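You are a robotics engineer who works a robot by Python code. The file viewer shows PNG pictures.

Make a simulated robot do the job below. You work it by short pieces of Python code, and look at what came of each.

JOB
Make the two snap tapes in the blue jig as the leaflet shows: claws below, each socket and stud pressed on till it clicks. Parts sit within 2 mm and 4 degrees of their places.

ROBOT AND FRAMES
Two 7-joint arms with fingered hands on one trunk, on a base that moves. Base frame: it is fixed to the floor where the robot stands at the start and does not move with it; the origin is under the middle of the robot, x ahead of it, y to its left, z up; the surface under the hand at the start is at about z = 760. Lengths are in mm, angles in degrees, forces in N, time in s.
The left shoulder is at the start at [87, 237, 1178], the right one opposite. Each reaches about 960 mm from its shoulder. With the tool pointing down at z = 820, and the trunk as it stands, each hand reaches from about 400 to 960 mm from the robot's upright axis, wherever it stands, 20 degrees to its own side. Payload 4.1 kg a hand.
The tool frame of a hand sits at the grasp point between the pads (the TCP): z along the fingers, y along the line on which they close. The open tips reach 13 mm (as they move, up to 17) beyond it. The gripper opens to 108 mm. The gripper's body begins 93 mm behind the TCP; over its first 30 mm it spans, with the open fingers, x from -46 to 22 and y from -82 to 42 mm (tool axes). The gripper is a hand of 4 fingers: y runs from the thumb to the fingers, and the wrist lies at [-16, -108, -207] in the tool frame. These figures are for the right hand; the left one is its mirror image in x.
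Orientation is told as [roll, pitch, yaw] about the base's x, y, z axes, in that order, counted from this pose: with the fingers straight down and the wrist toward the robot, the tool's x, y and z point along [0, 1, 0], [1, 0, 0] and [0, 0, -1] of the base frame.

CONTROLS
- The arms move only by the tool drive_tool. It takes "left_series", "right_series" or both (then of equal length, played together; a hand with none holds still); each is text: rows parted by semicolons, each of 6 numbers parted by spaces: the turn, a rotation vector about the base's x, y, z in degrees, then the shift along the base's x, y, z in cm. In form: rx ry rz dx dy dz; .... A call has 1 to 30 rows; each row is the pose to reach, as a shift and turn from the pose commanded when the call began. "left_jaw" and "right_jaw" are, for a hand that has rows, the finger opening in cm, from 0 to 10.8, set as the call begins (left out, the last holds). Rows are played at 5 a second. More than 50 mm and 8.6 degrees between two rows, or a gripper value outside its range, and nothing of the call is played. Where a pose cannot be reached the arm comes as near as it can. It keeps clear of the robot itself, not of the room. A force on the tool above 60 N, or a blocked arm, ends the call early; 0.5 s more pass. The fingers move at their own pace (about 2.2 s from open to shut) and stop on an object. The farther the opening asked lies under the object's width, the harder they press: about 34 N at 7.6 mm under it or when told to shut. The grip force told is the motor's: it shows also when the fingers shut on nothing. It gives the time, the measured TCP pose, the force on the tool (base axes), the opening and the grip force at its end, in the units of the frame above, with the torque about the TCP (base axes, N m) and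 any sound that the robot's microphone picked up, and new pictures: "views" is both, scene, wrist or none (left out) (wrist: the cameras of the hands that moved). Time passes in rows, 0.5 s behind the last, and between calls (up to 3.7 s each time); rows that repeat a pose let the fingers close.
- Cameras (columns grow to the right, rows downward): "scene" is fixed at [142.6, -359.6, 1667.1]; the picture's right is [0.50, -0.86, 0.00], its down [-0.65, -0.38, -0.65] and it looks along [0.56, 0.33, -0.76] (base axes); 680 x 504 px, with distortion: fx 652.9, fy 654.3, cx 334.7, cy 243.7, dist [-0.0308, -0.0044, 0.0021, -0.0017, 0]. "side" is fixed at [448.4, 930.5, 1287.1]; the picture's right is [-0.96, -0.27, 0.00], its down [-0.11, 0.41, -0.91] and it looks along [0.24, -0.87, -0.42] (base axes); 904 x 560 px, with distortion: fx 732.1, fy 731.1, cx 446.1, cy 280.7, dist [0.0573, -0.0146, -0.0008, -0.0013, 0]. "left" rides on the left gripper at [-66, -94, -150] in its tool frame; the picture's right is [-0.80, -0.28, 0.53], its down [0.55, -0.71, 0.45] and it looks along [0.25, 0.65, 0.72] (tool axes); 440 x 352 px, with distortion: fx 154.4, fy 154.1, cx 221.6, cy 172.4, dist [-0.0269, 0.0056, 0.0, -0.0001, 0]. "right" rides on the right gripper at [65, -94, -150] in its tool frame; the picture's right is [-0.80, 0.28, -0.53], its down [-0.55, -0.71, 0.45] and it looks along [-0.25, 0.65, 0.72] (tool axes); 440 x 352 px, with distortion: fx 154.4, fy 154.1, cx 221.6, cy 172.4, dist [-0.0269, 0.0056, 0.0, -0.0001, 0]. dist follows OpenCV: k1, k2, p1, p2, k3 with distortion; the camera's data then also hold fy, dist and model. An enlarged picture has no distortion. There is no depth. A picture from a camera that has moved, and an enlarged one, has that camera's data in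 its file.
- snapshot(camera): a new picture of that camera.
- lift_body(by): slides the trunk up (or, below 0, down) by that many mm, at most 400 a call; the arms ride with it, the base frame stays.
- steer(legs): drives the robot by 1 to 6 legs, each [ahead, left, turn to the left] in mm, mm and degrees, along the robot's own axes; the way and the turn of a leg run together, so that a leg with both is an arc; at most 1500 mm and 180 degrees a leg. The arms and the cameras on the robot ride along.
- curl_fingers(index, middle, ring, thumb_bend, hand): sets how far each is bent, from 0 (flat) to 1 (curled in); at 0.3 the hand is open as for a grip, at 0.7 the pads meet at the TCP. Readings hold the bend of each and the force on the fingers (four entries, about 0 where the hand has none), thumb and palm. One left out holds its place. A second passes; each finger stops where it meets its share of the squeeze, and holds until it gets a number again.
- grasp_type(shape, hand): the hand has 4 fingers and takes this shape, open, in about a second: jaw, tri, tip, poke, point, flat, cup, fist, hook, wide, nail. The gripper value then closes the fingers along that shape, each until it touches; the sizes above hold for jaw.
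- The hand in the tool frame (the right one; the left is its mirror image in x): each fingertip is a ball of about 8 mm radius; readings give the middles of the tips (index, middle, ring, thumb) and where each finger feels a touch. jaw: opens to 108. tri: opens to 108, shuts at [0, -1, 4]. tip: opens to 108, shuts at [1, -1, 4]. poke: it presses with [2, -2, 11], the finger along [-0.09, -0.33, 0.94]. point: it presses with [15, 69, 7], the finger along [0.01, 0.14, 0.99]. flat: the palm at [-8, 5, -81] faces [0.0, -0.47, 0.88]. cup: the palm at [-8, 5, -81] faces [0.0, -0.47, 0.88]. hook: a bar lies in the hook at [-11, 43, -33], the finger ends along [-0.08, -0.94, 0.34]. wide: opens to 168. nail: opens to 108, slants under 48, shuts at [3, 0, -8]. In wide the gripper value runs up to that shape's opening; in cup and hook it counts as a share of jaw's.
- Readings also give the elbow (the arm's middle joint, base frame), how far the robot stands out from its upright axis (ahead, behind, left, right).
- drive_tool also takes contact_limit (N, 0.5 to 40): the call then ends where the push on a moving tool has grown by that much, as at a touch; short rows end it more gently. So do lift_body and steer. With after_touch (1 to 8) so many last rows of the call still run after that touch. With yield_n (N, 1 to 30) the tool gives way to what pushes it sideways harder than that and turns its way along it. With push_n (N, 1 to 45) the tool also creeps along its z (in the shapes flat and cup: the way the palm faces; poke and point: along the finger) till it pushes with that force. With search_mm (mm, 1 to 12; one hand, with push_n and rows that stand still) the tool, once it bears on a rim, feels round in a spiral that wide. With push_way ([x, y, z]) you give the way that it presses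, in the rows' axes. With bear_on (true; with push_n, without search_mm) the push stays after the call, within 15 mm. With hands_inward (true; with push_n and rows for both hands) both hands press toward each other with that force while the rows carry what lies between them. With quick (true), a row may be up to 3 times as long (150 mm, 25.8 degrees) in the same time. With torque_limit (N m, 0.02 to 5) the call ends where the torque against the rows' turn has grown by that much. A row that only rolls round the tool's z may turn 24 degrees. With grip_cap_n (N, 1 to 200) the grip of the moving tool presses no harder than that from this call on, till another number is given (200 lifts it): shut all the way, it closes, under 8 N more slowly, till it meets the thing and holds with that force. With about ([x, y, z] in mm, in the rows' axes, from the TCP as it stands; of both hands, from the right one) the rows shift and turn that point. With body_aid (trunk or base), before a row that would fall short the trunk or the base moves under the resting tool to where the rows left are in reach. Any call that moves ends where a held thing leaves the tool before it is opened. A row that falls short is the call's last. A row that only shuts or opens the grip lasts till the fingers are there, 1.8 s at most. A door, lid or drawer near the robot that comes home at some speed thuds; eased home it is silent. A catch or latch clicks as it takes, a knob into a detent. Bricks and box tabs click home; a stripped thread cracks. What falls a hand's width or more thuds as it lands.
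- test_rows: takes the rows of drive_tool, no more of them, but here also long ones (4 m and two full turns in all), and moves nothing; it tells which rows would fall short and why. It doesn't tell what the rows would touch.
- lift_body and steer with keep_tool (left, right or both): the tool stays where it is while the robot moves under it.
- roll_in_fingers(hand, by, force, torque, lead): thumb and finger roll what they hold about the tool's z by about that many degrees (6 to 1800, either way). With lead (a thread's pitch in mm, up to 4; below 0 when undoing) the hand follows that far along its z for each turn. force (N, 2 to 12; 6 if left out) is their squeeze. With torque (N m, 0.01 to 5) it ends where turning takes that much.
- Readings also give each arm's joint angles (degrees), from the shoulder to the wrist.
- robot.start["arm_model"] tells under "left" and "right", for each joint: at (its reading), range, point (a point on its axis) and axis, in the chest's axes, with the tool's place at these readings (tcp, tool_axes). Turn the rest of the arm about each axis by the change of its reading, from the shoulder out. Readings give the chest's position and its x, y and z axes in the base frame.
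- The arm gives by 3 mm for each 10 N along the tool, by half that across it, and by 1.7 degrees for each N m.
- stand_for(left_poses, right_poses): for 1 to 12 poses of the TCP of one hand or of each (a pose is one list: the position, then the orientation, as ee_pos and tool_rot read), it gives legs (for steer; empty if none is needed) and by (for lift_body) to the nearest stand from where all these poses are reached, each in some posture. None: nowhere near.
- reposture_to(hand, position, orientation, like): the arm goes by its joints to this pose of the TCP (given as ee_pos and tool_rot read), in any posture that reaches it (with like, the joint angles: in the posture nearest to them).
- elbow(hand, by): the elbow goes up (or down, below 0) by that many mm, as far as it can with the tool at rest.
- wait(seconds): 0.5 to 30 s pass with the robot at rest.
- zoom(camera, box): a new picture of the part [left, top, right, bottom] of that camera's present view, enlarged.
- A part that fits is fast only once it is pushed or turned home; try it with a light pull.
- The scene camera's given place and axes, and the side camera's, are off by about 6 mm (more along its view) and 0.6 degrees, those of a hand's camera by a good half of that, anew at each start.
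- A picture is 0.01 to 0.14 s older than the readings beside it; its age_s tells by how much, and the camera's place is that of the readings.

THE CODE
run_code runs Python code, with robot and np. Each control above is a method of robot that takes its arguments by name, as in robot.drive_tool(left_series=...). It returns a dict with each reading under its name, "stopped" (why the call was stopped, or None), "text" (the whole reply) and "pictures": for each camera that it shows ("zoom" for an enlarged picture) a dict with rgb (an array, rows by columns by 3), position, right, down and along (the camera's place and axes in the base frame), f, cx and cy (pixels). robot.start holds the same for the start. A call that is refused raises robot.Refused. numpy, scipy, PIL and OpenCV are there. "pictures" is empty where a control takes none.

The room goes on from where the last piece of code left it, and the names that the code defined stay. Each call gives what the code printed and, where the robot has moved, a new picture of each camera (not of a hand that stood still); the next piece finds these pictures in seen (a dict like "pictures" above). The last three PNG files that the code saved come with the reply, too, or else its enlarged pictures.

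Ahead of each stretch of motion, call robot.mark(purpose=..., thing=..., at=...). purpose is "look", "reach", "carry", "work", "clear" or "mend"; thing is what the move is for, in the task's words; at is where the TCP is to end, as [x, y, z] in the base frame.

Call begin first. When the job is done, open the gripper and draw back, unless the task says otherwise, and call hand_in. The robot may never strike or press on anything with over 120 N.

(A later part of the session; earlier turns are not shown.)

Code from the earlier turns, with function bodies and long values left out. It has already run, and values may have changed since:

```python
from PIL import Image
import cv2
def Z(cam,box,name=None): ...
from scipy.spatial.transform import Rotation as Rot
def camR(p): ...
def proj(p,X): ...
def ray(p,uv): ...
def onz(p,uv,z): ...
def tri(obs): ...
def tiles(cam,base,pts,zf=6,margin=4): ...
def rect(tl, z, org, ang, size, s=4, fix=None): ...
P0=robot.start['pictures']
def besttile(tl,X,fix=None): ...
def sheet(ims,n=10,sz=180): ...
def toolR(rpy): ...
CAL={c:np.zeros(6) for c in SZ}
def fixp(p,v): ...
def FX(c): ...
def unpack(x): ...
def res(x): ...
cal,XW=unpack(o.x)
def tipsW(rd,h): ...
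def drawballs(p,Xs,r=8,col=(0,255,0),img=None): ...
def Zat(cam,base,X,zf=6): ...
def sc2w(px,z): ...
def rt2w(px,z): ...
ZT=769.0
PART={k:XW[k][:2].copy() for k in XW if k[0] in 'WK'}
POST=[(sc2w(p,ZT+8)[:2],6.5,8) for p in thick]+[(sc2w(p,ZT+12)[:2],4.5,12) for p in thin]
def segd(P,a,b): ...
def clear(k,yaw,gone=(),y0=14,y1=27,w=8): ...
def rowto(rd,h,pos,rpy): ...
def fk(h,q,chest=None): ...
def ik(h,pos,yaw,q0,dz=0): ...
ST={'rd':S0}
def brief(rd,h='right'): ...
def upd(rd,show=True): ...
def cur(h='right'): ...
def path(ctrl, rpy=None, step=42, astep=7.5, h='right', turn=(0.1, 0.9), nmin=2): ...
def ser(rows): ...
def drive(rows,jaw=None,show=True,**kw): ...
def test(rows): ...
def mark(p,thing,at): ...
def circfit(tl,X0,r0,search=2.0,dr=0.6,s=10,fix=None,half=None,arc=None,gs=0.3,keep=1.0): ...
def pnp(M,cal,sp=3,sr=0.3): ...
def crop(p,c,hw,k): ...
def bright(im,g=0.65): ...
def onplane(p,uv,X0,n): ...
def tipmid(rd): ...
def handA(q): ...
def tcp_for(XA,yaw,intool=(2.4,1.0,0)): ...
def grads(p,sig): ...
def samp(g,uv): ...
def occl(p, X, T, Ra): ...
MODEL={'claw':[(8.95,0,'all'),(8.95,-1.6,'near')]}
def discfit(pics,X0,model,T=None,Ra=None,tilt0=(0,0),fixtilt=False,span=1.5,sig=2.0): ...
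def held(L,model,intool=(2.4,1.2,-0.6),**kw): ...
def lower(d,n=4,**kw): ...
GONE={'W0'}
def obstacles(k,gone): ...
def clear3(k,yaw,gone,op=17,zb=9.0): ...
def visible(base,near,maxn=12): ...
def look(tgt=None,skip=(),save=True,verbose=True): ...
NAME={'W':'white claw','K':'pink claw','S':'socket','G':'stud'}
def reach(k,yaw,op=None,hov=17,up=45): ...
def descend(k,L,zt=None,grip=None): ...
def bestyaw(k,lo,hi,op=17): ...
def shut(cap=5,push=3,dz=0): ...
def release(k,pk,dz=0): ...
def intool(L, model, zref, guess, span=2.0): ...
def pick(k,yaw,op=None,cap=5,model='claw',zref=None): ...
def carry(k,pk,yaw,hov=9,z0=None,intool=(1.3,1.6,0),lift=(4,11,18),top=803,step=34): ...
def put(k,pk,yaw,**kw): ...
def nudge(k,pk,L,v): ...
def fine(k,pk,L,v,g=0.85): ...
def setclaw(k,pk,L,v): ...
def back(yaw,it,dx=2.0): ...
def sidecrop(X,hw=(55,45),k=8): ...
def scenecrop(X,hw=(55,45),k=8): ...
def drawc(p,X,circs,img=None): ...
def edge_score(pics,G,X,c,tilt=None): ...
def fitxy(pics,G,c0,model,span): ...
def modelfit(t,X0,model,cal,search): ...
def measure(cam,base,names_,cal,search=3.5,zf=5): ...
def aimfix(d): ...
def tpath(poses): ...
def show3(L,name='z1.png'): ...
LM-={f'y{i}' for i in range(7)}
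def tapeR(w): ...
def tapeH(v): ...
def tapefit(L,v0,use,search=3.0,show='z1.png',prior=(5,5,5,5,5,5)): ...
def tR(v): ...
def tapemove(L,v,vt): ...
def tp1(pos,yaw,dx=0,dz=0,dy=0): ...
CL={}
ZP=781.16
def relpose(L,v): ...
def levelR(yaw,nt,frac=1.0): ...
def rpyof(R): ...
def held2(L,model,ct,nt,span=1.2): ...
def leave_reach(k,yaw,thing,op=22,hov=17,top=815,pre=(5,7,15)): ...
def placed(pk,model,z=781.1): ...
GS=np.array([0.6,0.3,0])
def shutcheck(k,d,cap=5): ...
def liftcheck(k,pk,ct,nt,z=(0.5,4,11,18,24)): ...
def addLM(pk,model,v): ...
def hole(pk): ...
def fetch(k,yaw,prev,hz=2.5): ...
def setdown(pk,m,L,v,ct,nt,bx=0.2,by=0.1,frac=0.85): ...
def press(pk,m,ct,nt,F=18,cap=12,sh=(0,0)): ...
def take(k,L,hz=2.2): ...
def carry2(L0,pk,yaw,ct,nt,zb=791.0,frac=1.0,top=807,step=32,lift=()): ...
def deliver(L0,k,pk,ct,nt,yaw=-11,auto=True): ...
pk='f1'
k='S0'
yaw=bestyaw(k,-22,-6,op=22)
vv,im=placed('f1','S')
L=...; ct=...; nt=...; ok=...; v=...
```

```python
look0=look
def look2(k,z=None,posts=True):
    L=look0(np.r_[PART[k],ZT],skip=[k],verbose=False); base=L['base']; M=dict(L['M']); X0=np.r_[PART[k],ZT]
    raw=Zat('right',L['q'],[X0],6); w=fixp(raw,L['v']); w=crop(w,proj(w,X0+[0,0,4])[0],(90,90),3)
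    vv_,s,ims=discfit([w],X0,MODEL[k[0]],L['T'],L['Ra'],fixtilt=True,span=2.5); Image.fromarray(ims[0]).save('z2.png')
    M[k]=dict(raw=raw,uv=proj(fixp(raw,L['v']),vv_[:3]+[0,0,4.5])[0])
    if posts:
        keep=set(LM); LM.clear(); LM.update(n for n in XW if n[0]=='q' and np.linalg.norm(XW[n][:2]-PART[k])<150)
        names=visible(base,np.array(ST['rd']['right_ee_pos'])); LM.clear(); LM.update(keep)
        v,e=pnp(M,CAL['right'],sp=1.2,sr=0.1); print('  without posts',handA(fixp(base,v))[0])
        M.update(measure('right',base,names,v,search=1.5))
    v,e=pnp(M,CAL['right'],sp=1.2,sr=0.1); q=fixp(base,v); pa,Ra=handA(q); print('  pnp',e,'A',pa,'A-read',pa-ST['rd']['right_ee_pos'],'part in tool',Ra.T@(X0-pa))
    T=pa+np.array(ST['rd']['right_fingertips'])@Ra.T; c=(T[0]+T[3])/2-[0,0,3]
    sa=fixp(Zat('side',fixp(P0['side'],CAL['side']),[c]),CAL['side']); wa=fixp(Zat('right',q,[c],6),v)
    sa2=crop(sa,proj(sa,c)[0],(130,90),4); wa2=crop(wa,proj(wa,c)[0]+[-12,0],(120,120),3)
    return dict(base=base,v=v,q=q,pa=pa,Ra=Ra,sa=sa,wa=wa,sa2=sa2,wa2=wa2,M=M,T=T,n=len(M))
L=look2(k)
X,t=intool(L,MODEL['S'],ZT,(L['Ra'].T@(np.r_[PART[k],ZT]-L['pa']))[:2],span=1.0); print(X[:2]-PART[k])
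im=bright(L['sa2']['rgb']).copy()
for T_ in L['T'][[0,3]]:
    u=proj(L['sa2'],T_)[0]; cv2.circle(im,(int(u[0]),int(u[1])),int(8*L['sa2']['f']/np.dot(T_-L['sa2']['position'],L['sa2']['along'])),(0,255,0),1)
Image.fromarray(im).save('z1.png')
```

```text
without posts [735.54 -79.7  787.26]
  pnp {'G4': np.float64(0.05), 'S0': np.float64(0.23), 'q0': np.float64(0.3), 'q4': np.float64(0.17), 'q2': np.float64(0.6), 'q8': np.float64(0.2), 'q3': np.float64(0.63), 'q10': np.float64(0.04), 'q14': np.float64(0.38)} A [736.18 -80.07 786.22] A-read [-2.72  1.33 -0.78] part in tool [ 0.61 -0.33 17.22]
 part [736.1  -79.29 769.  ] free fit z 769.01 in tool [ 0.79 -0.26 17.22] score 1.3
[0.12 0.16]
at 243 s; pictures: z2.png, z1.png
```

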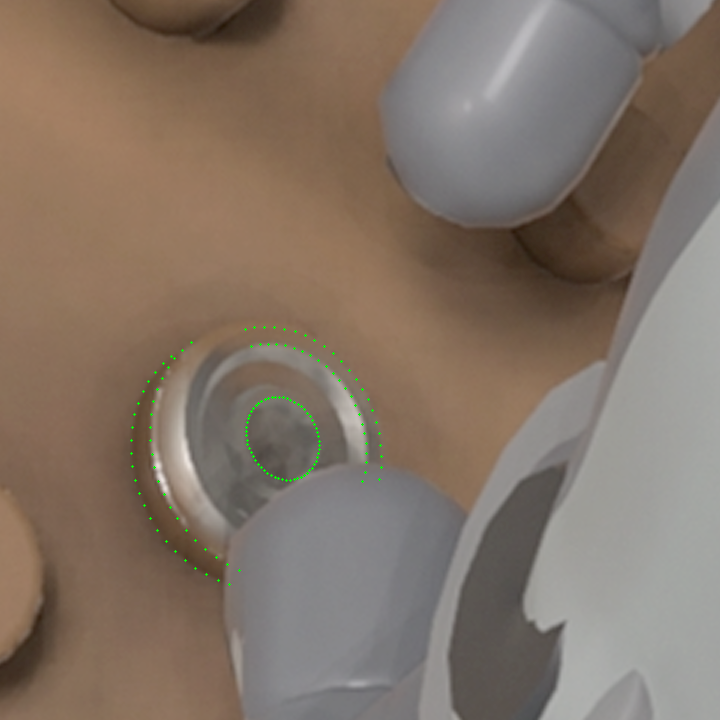

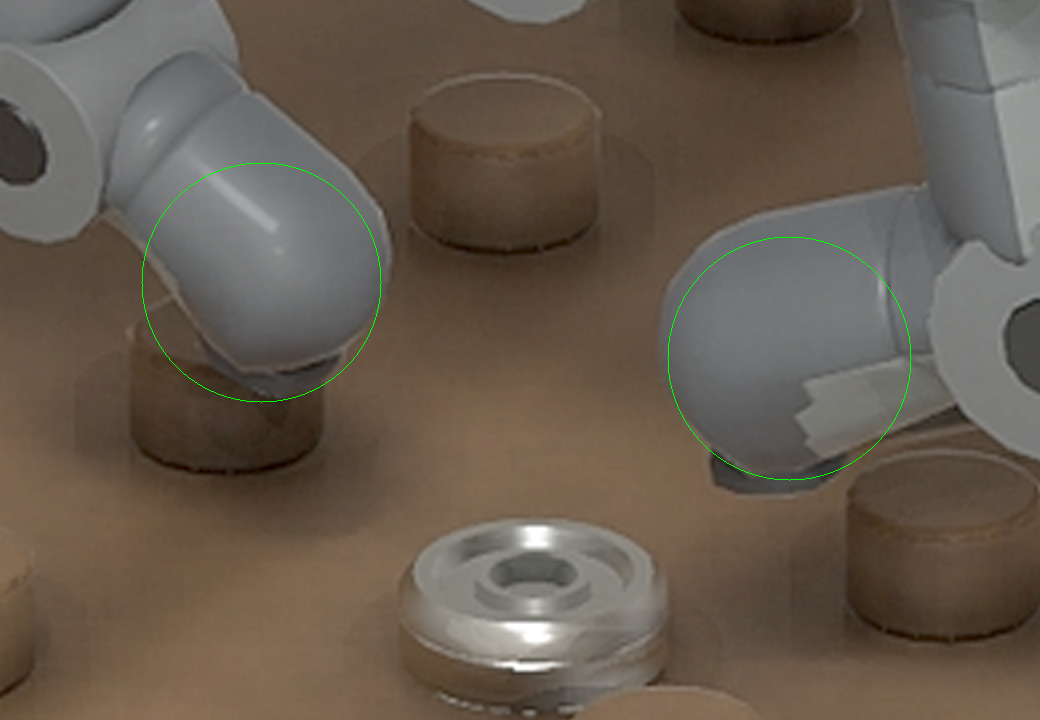

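```python
def take2(k,hz=2.2):
    M_=MODEL[k[0]]; L=look2(k,posts=False)
    rd=descend(k,L,ZT+hz-0.2,grip=GS)
    L=look2(k,posts=False); X,t=intool(L,M_,ZT,GS,span=1.2)
    if not(abs(t[0]-GS[0])<1.4 and abs(t[1]-GS[1])<1.8 and 0.5<t[2]<4.2) or rd['stopped']: return L,None,None,None,False
    d=L['Ra']@np.array([t[0]-GS[0] if abs(t[0]-GS[0])>0.45 else 0,0,0]); d[2]=hz-t[2] if abs(hz-t[2])>0.6 else 0; d[2]*=1.2; print(' shut with',d)
    rd=drive(np.tile(np.r_[0,0,0,np.array(d)/10],(3,1)),jaw=0,grip_cap_n=5); LM.discard(k)
    # the part may have been pushed a little: take its place from the fixed cameras, then fix the hand on it
    L=look0(np.r_[PART[k],ZT],verbose=False); X0=np.r_[PART[k],ZT]
    vs,s,ims=discfit([L['sa2']],X0,M_,L['T'],L['Ra'],fixtilt=True,span=0.8); Xs=onz(L['sa2'],proj(L['sa2'],vs[:3]+[0,0,4.5]),ZT+4.5)[0]; print(' side sees it moved',Xs[:2]-PART[k])
    if np.linalg.norm(Xs[:2]-PART[k])<2: PART[k]=Xs[:2].copy(); XW[k]=Xs.copy()
    L=look2(k,posts=False)
    v,s,ims=discfit([L['sa2'],L['wa2']],np.r_[PART[k],ZT],M_,L['T'],L['Ra'],span=0.6); Image.fromarray(np.hstack(ims)).save('z1.png')
    ct,nt=relpose(L,v); print(' part',v,'in tool',ct,round(s,2)); ff=rd['right_finger forces']
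    return L,v,ct,nt,(ff[0]>1.5 and ff[4]>1.5 and -0.7<ct[0]<1.9 and ct[2]<3.7)
L,v,ct,nt,ok=take2(k); print(ok)
```

```text
pnp {'G4': np.float64(0.01), 'S0': np.float64(0.02)} A [735.57 -79.69 787.28] A-read [-3.33  1.71  0.28] part in tool [ 0.33  0.37 18.28]
 descend [ -0.02  -0.26 -16.28]
t=244.1 pos=[738.0, -80.6, 769.3] rot=[0.0, -0.1, -14.3] F=[0.7, 0.4, 0.2] T=[-0.03, -0.03, 0.0] w=21.3 g=0.1 stop=None
   tips=[[2.9, 19.0, -6.6], [-9.7, -4.3, -50.2], [-27.6, -7.0, -60.3], [-0.3, -19.4, -8.8]] ff=[0.2, 0.0, 0.1, 0.0, 0.1, 0.0] q=[42.4, 12.7, -41.1, 79.3, 4.7, -83.5, 62.6] chest=[5.3, 1.2, 1168.4] 
   right joints allow a turn about the tool's z of: [80.0, -120.0]
  pnp {'G4': np.float64(0.0), 'S0': np.float64(0.01)} A [735.35 -80.17 770.8 ] A-read [-2.65  0.43  1.5 ] part in tool [0.87 0.43 1.8 ]
 part [735.97 -79.43 769.  ] free fit z 770.08 in tool [0.88 0.41 1.8 ] score 1.56
 shut with [0. 0. 0.]
t=245.6 pos=[737.9, -80.4, 771.4] rot=[0.0, -0.2, -14.3] F=[-0.1, -0.4, 3.2] T=[0.02, -0.01, -0.02] w=10.7 g=4.8 stop=None
   tips=[[3.2, 12.3, -7.8], [-9.6, -3.9, -58.9], [-27.5, -6.2, -66.3], [1.2, -14.0, -8.7]] ff=[4.9, 0.0, 0.0, 0.0, 5.6, 0.0] q=[42.5, 12.7, -41.0, 79.3, 4.7, -83.5, 62.5] chest=[4.9, 1.3, 1168.4] 
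   left_mean force: [-0.19, 0.09, 0.01] | right_mean force: [-0.08, -0.15, 1.63] | right_touch: [[-0.8, 8.1, -1.2], -, -, [0.7, -8.8, -1.7]] | right joints allow a turn about the tool's z of: [80.0, -120.0]
 side sees it moved [-0.91  0.23]
  pnp {'G4': np.float64(0.0), 'S0': np.float64(0.01)} A [735.05 -80.02 771.69] A-read [-2.85  0.38  0.29] part in tool [ 0.79 -0.17  2.69]
 part [735.15 -79.29 768.96  -0.2   -0.02] in tool [ 0.73 -0.07  2.74] 2.92
True
at 246 s; pictures: scene, right, side, z2.png, z1.png
```

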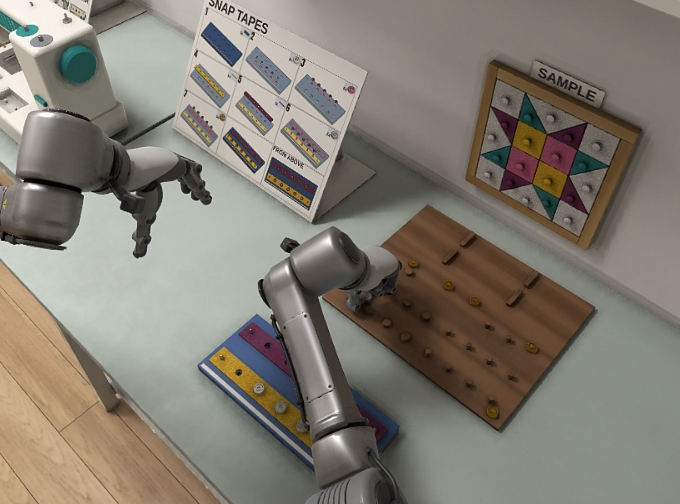

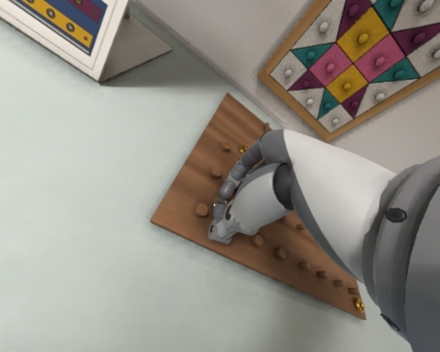

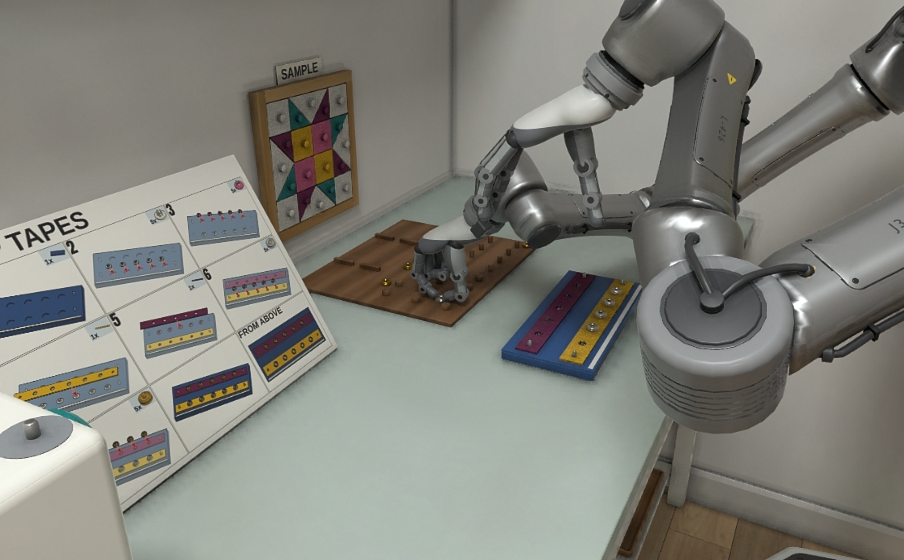

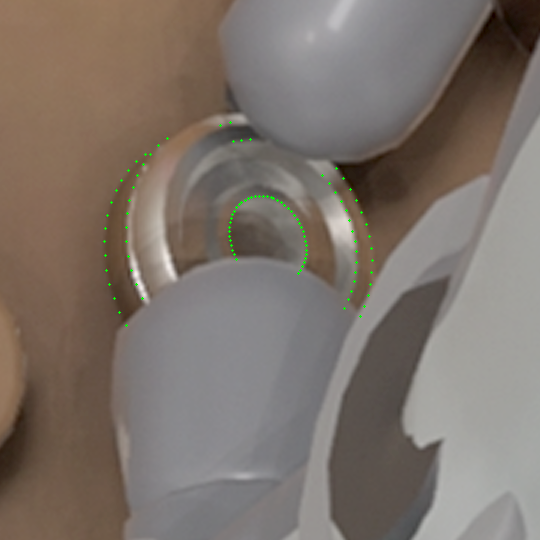

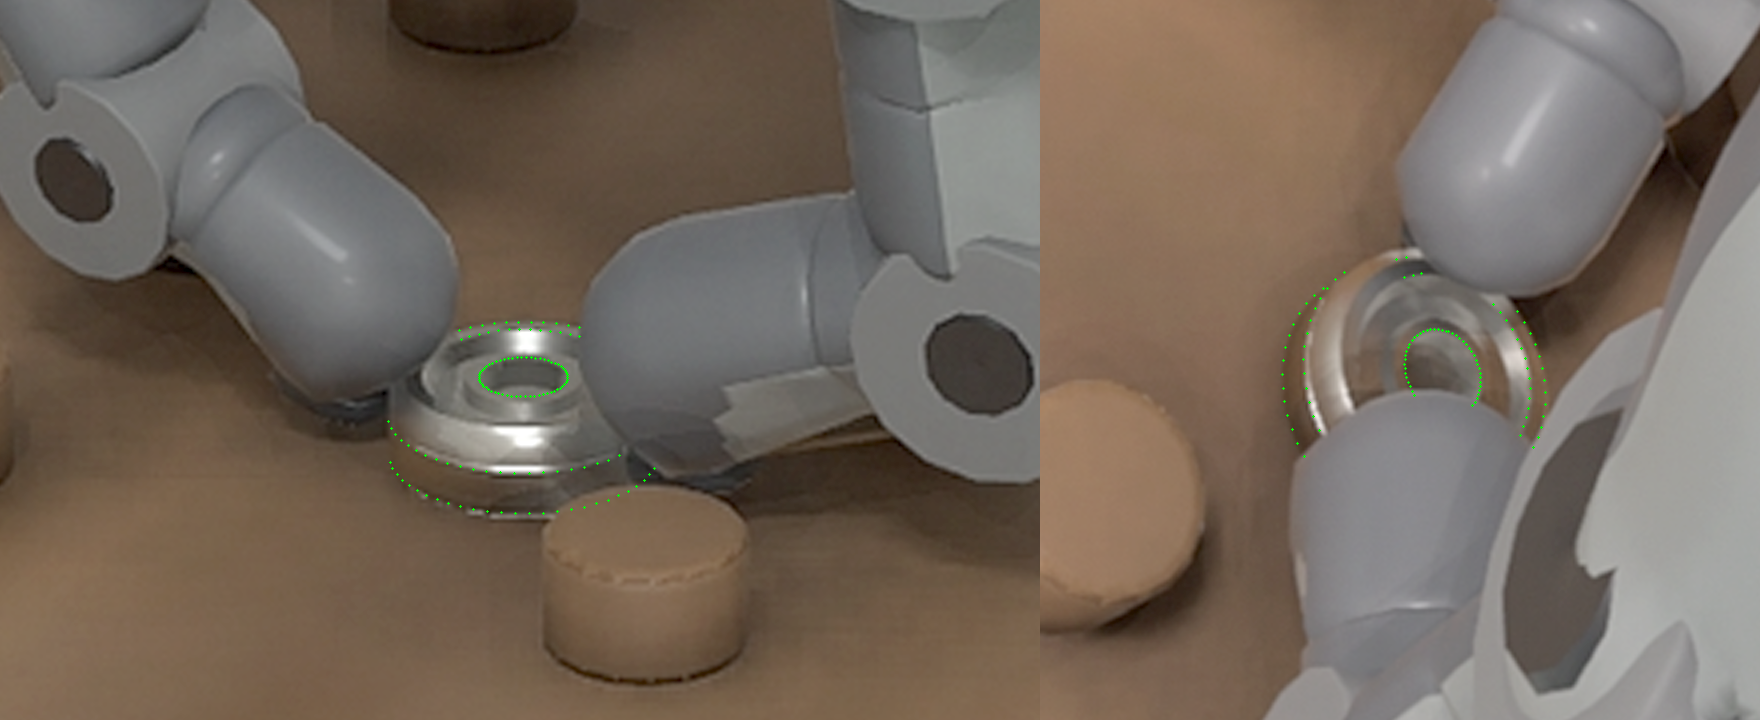

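```python
NT=np.array([0.07,0.045,-1.0]); NT/=np.linalg.norm(NT)
def deliver(L0,k,pk,ct,yaw=-11,auto=True,nt=None):
    m=k[0]; mark('carry',NAME[m],tcp_for(np.r_[CL[pk][:2],ZP+4.2],yaw,(0.5,0.4,0))); nt=NT if nt is None else nt
    ct=np.r_[ct[0]-0.3,ct[1]+0.1,max(ct[2]+0.3,3.6)]
    L=carry2(L0,pk,yaw,ct,nt,lift=(3,9,16)); GONE.add(k)
    if L is None: return None,None,ct,nt,None
    v,ct,nt=held2(L,MODEL[m],ct,nt,span=1.3); e=v[:3]-CL[pk]; print(' hover err',e); ff=ST['rd']['right_finger forces']
    if not(auto and ff[0]>1 and ff[4]>1 and np.linalg.norm(e[:2])<3 and np.hypot(*v[3:5])<6.5 and L['n']>=3): return L,v,ct,nt,None
    L,v,ct,nt,ok=setdown(pk,m,L,v,ct,nt,bx=0.1,by=0.3,frac=0.7); e=v[:3]-np.r_[CL[pk][:2],ZP]
    if not(np.linalg.norm(e[:2])<1.15 and e[2]<1.4 and np.hypot(*v[3:5])<5): return L,v,ct,nt,None
    return press(pk,m,ct,nt,sh=-e[:2]*0.7 if np.linalg.norm(e[:2])>0.6 else (0,0))
pk='f0'; L,v,ct,nt,h=deliver(L,k,pk,ct,yaw=10)
```

```text
test: every row is in reach
t=249.1 pos=[505.7, 18.9, 794.0] rot=[4.0, -2.4, 10.2] F=[0.5, 0.1, 0.1] T=[0.03, -0.01, -0.01] w=7.8 g=5.3 stop=None
   tips=[[2.2, 12.1, -6.1], [-9.5, -3.4, -62.0], [-27.0, -5.0, -69.0], [1.2, -14.0, -8.7]] ff=[6.7, 0.0, 0.1, 0.0, 4.1, 0.0] q=[24.5, 14.2, -55.6, 120.6, -2.2, -94.6, 57.0] chest=[4.6, 1.0, 1168.6] 
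   right_touch: [[-1.2, 9.0, 1.0], -, -, [-1.4, -8.4, -1.2]] | right joints allow a turn about the tool's z of: [40.0, -210.0]
 pnp n=6 bad=[] maxerr=0.26 [-1.88 -0.31  0.65  0.27 -0.02  0.2 ] A-read [-2.51  0.21  0.23] TCP A [503.19  19.11 794.23] rot [ 4.09 -2.46  9.99]
 target in tool [-0.04 -0.32  9.79]
part [503.69  19.69 790.48  -2.95   2.99] score 3.87 in tool [0.22 0.43 3.81]
 hover err [ 0.52 -0.08  6.01]
 lower [-0.56  0.24 -9.66] [ 2.07 -2.09 -0.  ]
t=250.8 pos=[504.7, 18.8, 784.6] rot=[5.8, -4.7, 10.0] F=[0.1, -1.1, 1.5] T=[-0.01, -0.02, 0.01] w=9.1 g=4.7 stop=None
   tips=[[2.2, 12.0, -6.8], [-9.5, -3.4, -62.0], [-27.0, -5.0, -69.0], [1.2, -14.0, -8.7]] ff=[8.0, 0.0, 0.1, 0.1, 5.2, 0.0] q=[22.8, 15.7, -56.6, 120.5, -4.1, -89.9, 58.7] chest=[3.4, 0.7, 1170.7] 
   right_touch: [[-1.0, 9.1, -0.2], -, -, [-1.2, -8.3, -0.9]] | right joints allow a turn about the tool's z of: [50.0, -210.0]
 pnp n=6 bad=[] maxerr=0.23 [-1.32  1.12  0.58  0.21 -0.13  0.2 ] A-read [-2.11  1.06  1.21] TCP A [502.59  19.86 785.81] rot [ 6.   -4.6   9.89]
 target in tool [-0.33  0.45  1.36]
part [502.94  20.62 782.26   0.39  -0.2 ] score 3.86 in tool [0.31 0.2  3.62]
 err [-0.22  0.85  1.1 ]
t=252.2 pos=[507.1, 18.9, 781.9] rot=[6.1, -5.0, 10.1] F=[-1.1, -1.5, 17.6] T=[0.02, 0.03, 0.02] w=12.0 g=5.4 stop=None
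   tips=[[2.3, 13.1, -6.5], [-8.6, -2.9, -58.6], [-27.2, -6.1, -64.9], [0.9, -13.9, -9.9]] ff=[12.8, 0.0, 0.0, 0.1, 25.4, 0.1] q=[22.5, 15.8, -56.6, 120.0, -4.5, -88.8, 58.7] chest=[3.2, 1.1, 1168.8] 
   left_mean force: [-0.19, 0.01, -0.23] | right_mean force: [-0.34, -0.62, 15.71] | right_touch: [[0.4, 9.0, -1.5], -, -, [0.2, -8.5, -2.9]] | right joints allow a turn about the tool's z of: [50.0, -220.0] | heard: snap
 HEARD snap
 pnp n=6 bad=[] maxerr=0.23 [-2.9  -0.78  0.5   0.16 -0.12  0.13] A-read [-4.1   1.01  1.74] TCP A [503.    19.91 783.64] rot [ 6.19 -4.99  9.91]
 target in tool [-0.08  0.21 -0.81]
part [503.28  20.69 781.17   0.05  -0.25] score 3.49 in tool [0.45 0.2  2.56]
 err [0.12 0.92 0.01]
at 252 s; pictures: scene, right, side, z1.png
```

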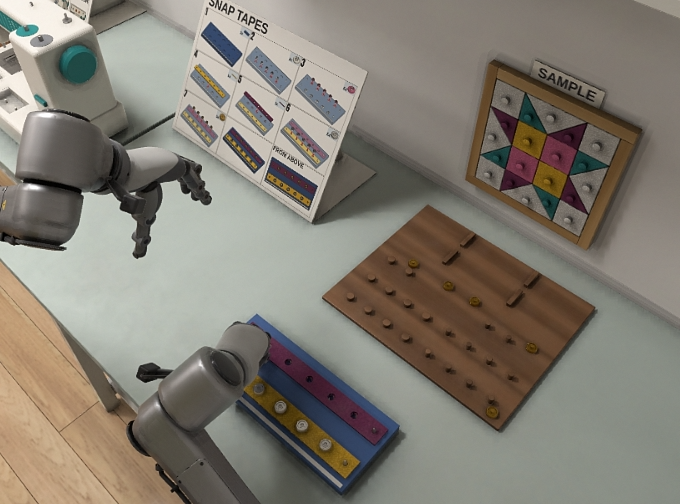

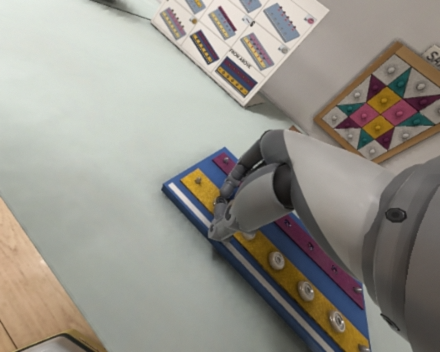

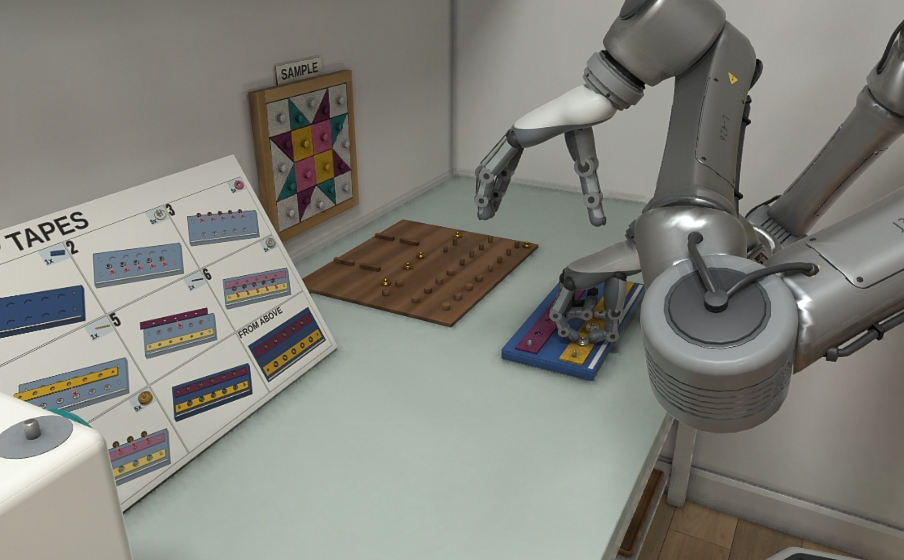

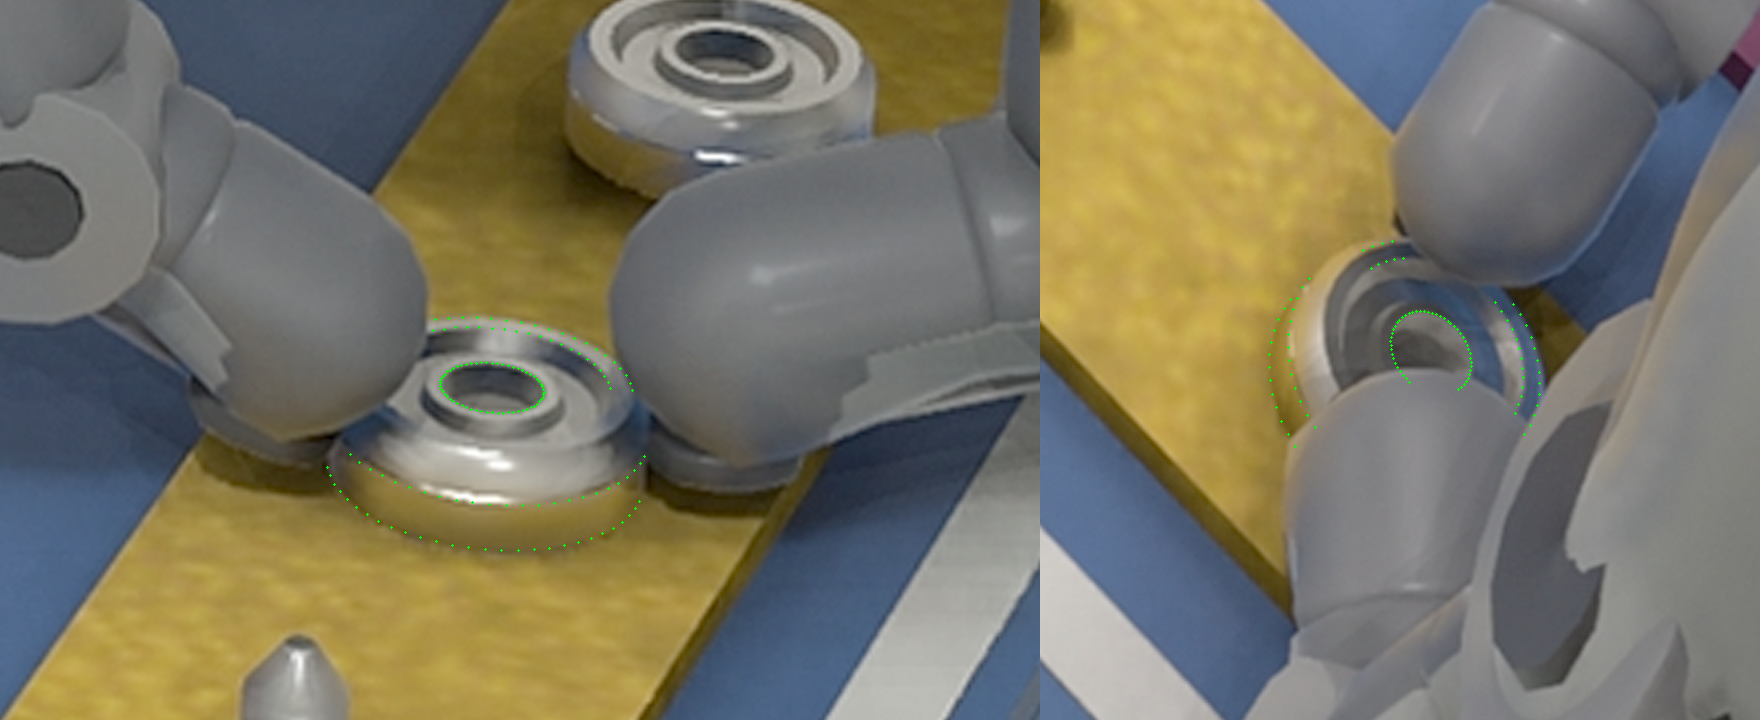

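```python
for i,o in enumerate([(.3,-.3),(0,0),(-.5,-.2),(-.5,.1),(-.3,-.1)]): CL[f'b{i}']=np.r_[XW[f'b{i}'][:2]+o+np.array([0,-0.27]),784.4]
for yaw in (-50,44,48,52,56,60):
    t_=tcp_for(np.r_[PART['G0'],ZT+1],yaw,GS)+[1,0,0]
    print(yaw,round(clear3('G0',yaw,GONE,22,zb=10.3),1),tp1(t_,yaw),'| +6mm:',tp1(t_+[6,0,0],yaw))
for k_ in ['G1','G2','G3','G4']: print(k_,{y:round(float(clear3(k_,y,GONE,22,zb=10.3)),1) for y in range(-40,41,10)})
print({n:np.round(v_,1) for n,v_ in POST.items()} if isinstance(POST,dict) else POST)
```

```text
-50 3.5 ok | +6mm: (row 3: the arm is stretched; short by 10.0 mm and 0.0 degrees; the last pose is in reach 
44 0.9 ok | +6mm: ok
48 2.2 ok | +6mm: ok
52 3.4 ok | +6mm: (row 3: the arm is stretched; short by 19.0 mm and 0.0 degrees; the last pose is in reach 
56 4.7 (row 3: the arm is stretched; short by 20.0 mm and 0.0 degrees; the last pose is in reach  | +6mm: (row 2: the arm is stretched; short by 4.0 mm and 0.0 degrees; the last pose is in reach w
60 5.9 (row 2: the arm is stretched; short by 5.0 mm and 1.0 degrees; the last pose is in reach w | +6mm: (row 2: the arm is stretched; short by 9.0 mm and 1.0 degrees; the last pose is in reach w
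G1 {-40: 27.7, -30: 27.5, -20: 25.9, -10: 23.6, 0: 23.8, 10: 26.3, 20: 28.5, 30: 24.0, 40: 18.7}
G2 {-40: 29.6, -30: 30.7, -20: 27.4, -10: 26.5, 0: 22.9, 10: 16.8, 20: 10.3, 30: 4.6, 40: 1.3}
G3 {-40: 14.9, -30: 18.4, -20: 14.6, -10: 13.5, 0: 15.4, 10: 19.8, 20: 25.8, 30: 24.2, 40: 20.6}
G4 {-40: 9.3, -30: 6.4, -20: 3.5, -10: 0.4, 0: -2.8, 10: -6.1, 20: -7.8, 30: -7.8, 40: -7.6}
[(array([720.22, -55.67]), 6.5, 8), (array([711.67, -94.68]), 6.5, 8), (array([ 703.1 , -133.64]), 6.5, 8), (array([ 694.51, -172.6 ]), 6.5, 8), (array([773.79, -67.61]), 6.5, 8), (array([ 765.25, -106.56]), 6.5, 8), (array([ 756.64, -145.46]), 6.5, 8), (array([ 748.13, -184.42]), 6.5, 8), (array([827.4 , -79.37]), 6.5, 8), (array([ 818.85, -118.26]), 6.5, 8), (array([ 685.09, -216.53]), 4.5, 12), (array([ 676.5, -255.7]), 4.5, 12), (array([ 667.84, -294.66]), 4.5, 12), (array([ 659.38, -333.64]), 4.5, 12), (array([ 738.64, -228.55]), 4.5, 12), (array([ 730.06, -267.55]), 4.5, 12), (array([ 721.52, -306.28]), 4.5, 12), (array([ 712.96, -345.4 ]), 4.5, 12), (array([ 783.63, -279.34]), 4.5, 12), (array([ 775.01, -318.36]), 4.5, 12)]
at 252 s; pictures: scene, side
```

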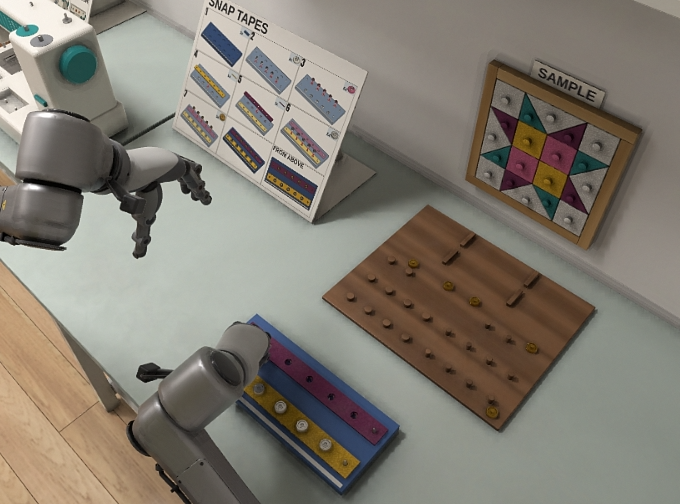

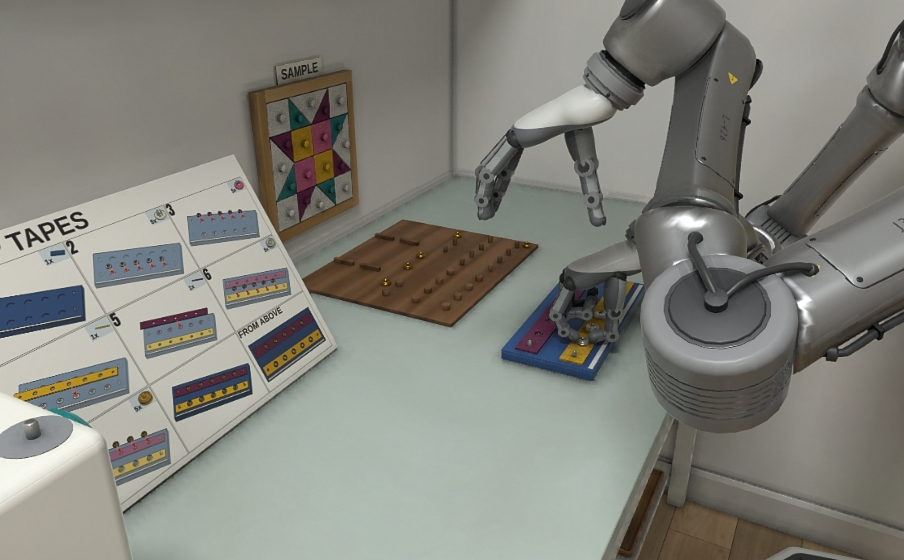

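```python
def leave_reach(k,yaw,thing,op=22,hov=18,top=815,pre=(5,7,15),lean=0):
    R=Rot.from_euler('y',-lean,degrees=True).as_matrix()@toolR([0,0,yaw]); off=np.array([-2.9,0.9,0.8])
    end=np.r_[PART[k],ZT]-R@(GS+[0,0,2.2])-off; tgt=end+[0,0,hov-2.2]
    t=robot.test_rows(right_series='; '.join(rowto(ST['rd'],'right',p,r) for p,r in [([650,-100,820],[0,0,yaw/2]),(tgt,rpyof(R)),(end+[3,0,-2],rpyof(R))]))['text'].split('\n')[0]
    if not t.startswith('every'): print(t); return None
    p0,_=cur(); mark('clear',thing,p0+[0,0,pre[-1]])
    rows=np.zeros((len(pre),6)); rows[:,5]=np.array(pre)/10; drive(rows,jaw=op,show=False)
    p0,_=cur(); u=(tgt-p0)[:2]; u/=np.linalg.norm(u)
    mark('reach',NAME[k[0]],end)
    rows=path([np.r_[p0[:2]+8*u,top+4],np.r_[tgt[:2]-4*u,top+6],tgt],rpyof(R),step=40,turn=(0.12,0.85))
    if not test(rows): return None
    drive(rows)
    return look(np.r_[PART[k],ZT])
k='G0'; L=leave_reach(k,53,NAME['S'],lean=3.5)
if L is not None:
    print(list(L['M'])); vv,im=placed('f0','S'); Image.fromarray(im).save('z3.png'); addLM('f0','S',vv)
    L=look2(k,posts=False)
    X,t=intool(L,MODEL['G'],ZT,(L['Ra'].T@(np.r_[PART[k],ZT]-L['pa']))[:2],span=1.0); show3(L)
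```

```text
test: every row is in reach
t=257.5 pos=[844.3, -117.8, 787.3] rot=[-3.1, -2.3, 53.0] F=[0.5, -0.8, -0.5] T=[0.01, 0.0, -0.02] w=22.3 g=0.1 stop=None
   tips=[[2.7, 19.4, -7.6], [-9.2, -4.6, -49.8], [-27.9, -7.0, -59.8], [0.1, -18.8, -9.2]] ff=[0.0, 0.0, 0.0, 0.0, 0.0, 0.1] q=[62.5, 21.7, -43.8, 46.9, 71.9, -53.3, -31.6] chest=[6.7, 0.5, 1168.2] 
   right joints allow a turn about the tool's z of: [110.0, 0.0]
 pnp n=2 bad=[] maxerr=0.03 [-1.98 -1.95  1.26  0.06 -0.23  0.06] A-read [-3.14  0.68  0.63] TCP A [ 841.16 -117.12  787.93] rot [-3.16 -2.03 52.8 ]
 target in tool [ 1.83 -0.07 18.87]
['G0', 'G1']
 placed f0 [504.16  20.1  780.61   0.55   0.01] vs pocket [ 1.16 -0.51] 4.35
  pnp {'G1': np.float64(0.04), 'G0': np.float64(0.05)} A [ 841.12 -117.1   787.94] A-read [-3.18  0.7   0.64] part in tool [ 1.78 -0.05 18.88]
 part [ 840.89 -116.2   769.  ] free fit z 769.11 in tool [ 1.77 -0.09 18.87] score 1.76
at 257 s; pictures: scene, right, side, z3.png, z2.png, z1.png
```

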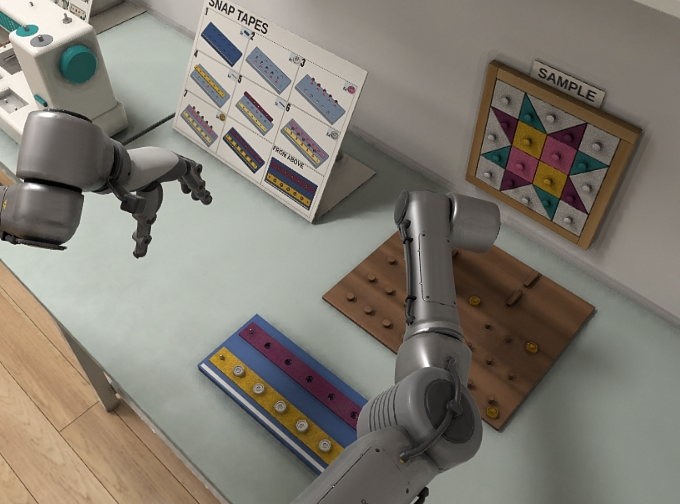

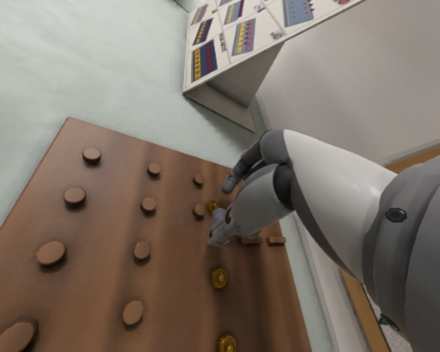

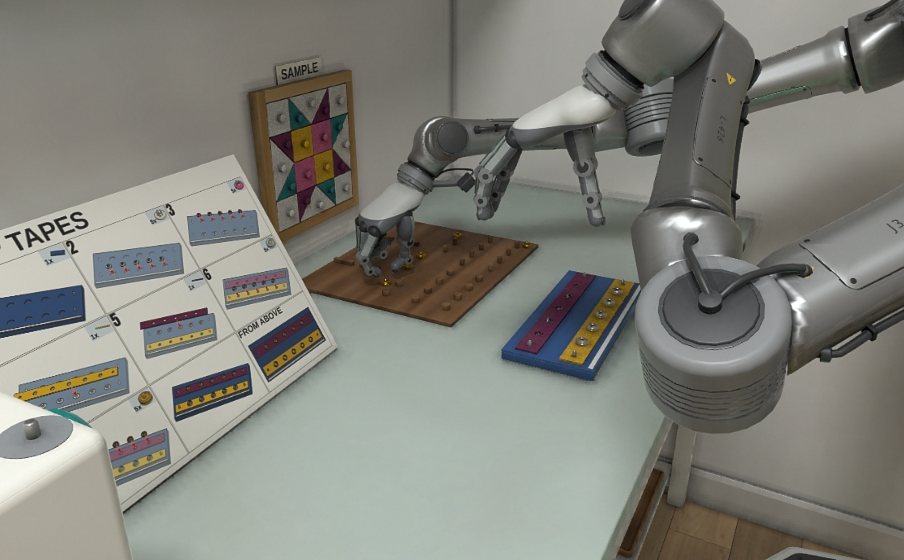

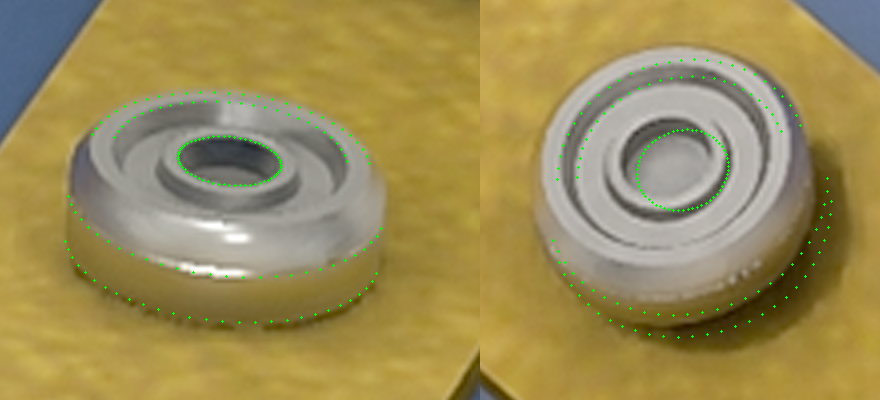

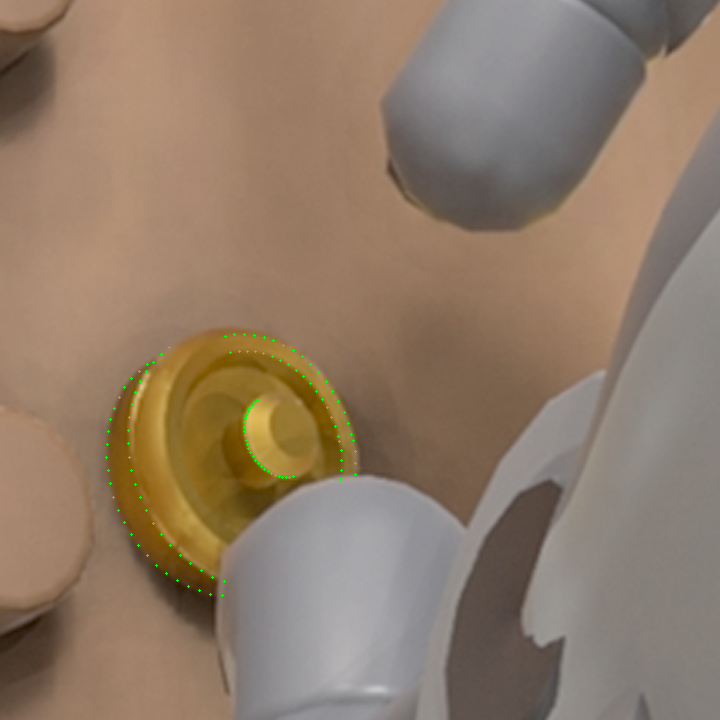

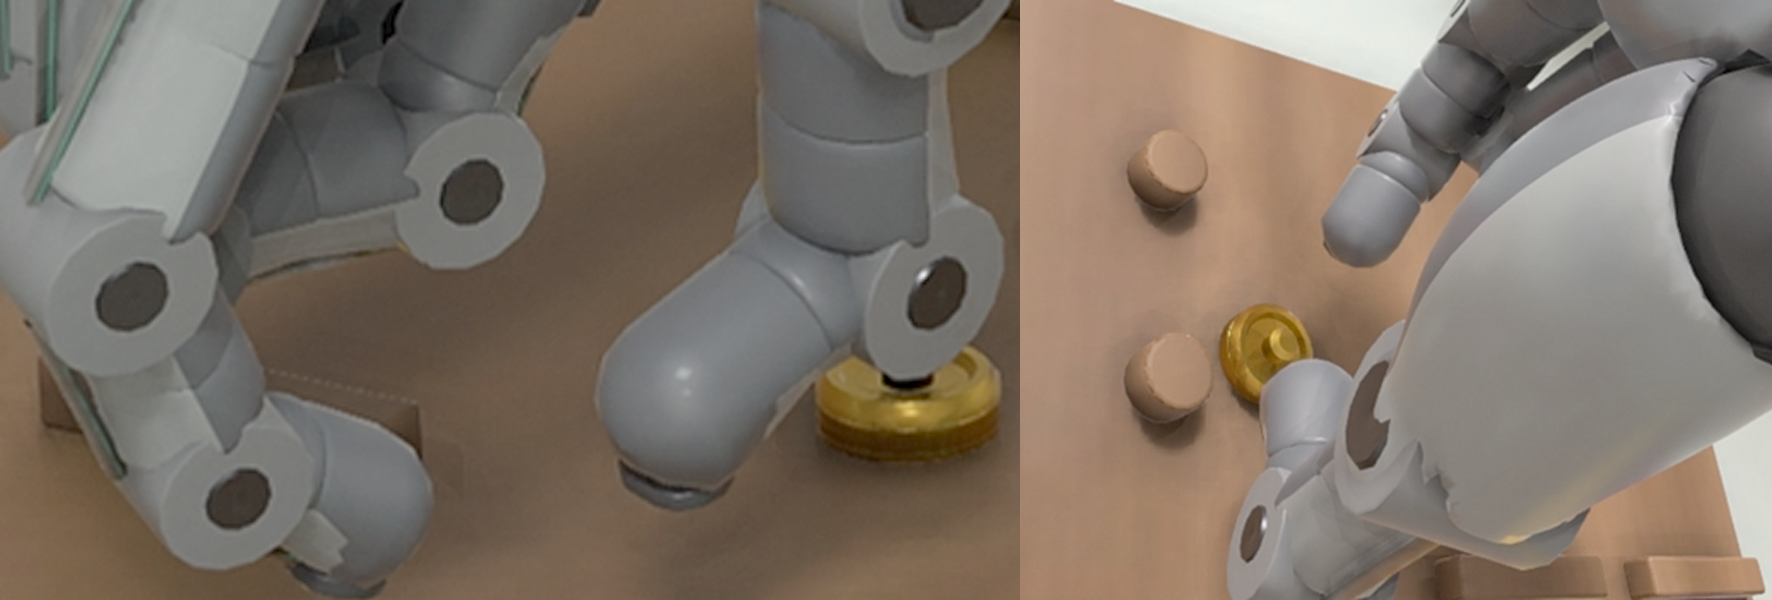

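```python
def placed(pk,model,z=781.16,span=1.4):
    X=np.r_[XW[pk][:2],z]; pics=[sidecrop(X+[0,0,3],(60,50),4),scenecrop(X+[0,0,3],(50,50),4)]
    v,s,ims=discfit(pics,X,MODEL[model],np.zeros((4,3)),np.eye(3),span=span,fixtilt=True)
    v,s,ims=discfit(pics,v[:3],MODEL[model],np.zeros((4,3)),np.eye(3),span=0.2)
    print(' placed',pk,v,'vs pocket',v[:2]-XW[pk][:2],round(s,2)); return v,np.hstack(ims)
ims=[]
for i in range(5):
    vv,im=placed(f'f{i}','S'); ims.append(cv2.resize(im,None,fx=.6,fy=.6))
    if i<4: addLM(f'f{i}','S',vv)
Image.fromarray(np.vstack([np.hstack(ims[:3]),np.hstack(ims[3:]+[0*ims[0]])])).save('z3.png')
L,v,ct,nt,ok=take2(k); print(ok)
```

```text
placed f0 [504.12  21.18 781.23   0.16  -0.08] vs pocket [1.12 0.57] 5.57
 placed f1 [493.93 -23.71 781.27   0.18   0.06] vs pocket [-0.3  -0.29] 5.94
 placed f2 [485.8  -67.98 781.24   0.16   0.15] vs pocket [ 0.27 -0.5 ] 6.25
 placed f3 [ 476.59 -111.89  781.26    0.11   -0.09] vs pocket [-0.21 -0.34] 6.3
 placed f4 [ 467.46 -155.64  781.26    0.23   -0.22] vs pocket [-0.62 -0.05] 6.04
  pnp {'G1': np.float64(0.04), 'G0': np.float64(0.04)} A [ 841.13 -117.1   787.93] A-read [-3.17  0.7   0.63] part in tool [ 1.79 -0.05 18.87]
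 descend [  0.07   0.34 -16.93]
t=259.0 pos=[844.0, -117.8, 771.3] rot=[-3.1, -2.3, 53.0] F=[0.4, 0.0, -0.7] T=[0.01, 0.03, 0.0] w=22.3 g=0.1 stop=None
   tips=[[2.7, 19.4, -7.6], [-9.2, -4.6, -49.8], [-27.9, -7.0, -59.8], [0.1, -18.8, -9.2]] ff=[0.0, 0.0, 0.0, 0.1, 0.0, 0.0] q=[62.4, 20.2, -43.6, 43.3, 72.7, -51.9, -34.4] chest=[6.7, 0.7, 1168.2] 
   right joints allow a turn about the tool's z of: [100.0, 0.0]
  pnp {'G1': np.float64(0.01), 'G0': np.float64(0.02)} A [ 841.17 -116.44  771.32] A-read [-2.83  1.36  0.02] part in tool [ 0.5  -0.02  2.3 ]
 part [ 840.94 -116.16  769.  ] free fit z 769.87 in tool [0.48 0.   2.3 ] score 1.73
 shut with [0. 0. 0.]
t=260.5 pos=[842.8, -117.3, 770.1] rot=[-3.1, -2.4, 53.0] F=[0.6, 0.7, 2.5] T=[0.01, 0.0, 0.0] w=10.9 g=4.8 stop=None
   tips=[[1.9, 12.3, -7.7], [-8.6, -3.9, -58.7], [-27.0, -5.8, -68.4], [1.0, -13.9, -8.8]] ff=[5.0, 0.0, 0.0, 0.1, 4.1, 0.0] q=[62.5, 20.1, -43.5, 43.0, 72.8, -51.8, -34.6] chest=[6.3, 0.8, 1168.3] 
   left_mean force: [-0.07, 0.2, -0.15] | right_mean force: [0.17, -0.15, 1.39] | right_touch: [[2.1, 9.0, -1.8], -, -, [1.2, -9.3, -2.1]] | right joints allow a turn about the tool's z of: [100.0, 0.0]
 side sees it moved [-0.42 -0.36]
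  pnp {'G1': np.float64(0.01), 'G0': np.float64(0.02)} A [ 841.47 -116.87  771.58] A-read [-1.33  0.43  1.48] part in tool [ 1.14 -0.4   2.51]
 part [ 840.4  -116.57  769.06   -0.12   -0.07] in tool [ 1.17 -0.49  2.44] 2.4
True
at 260 s; pictures: scene, right, side, z3.png, z2.png, z1.png
```

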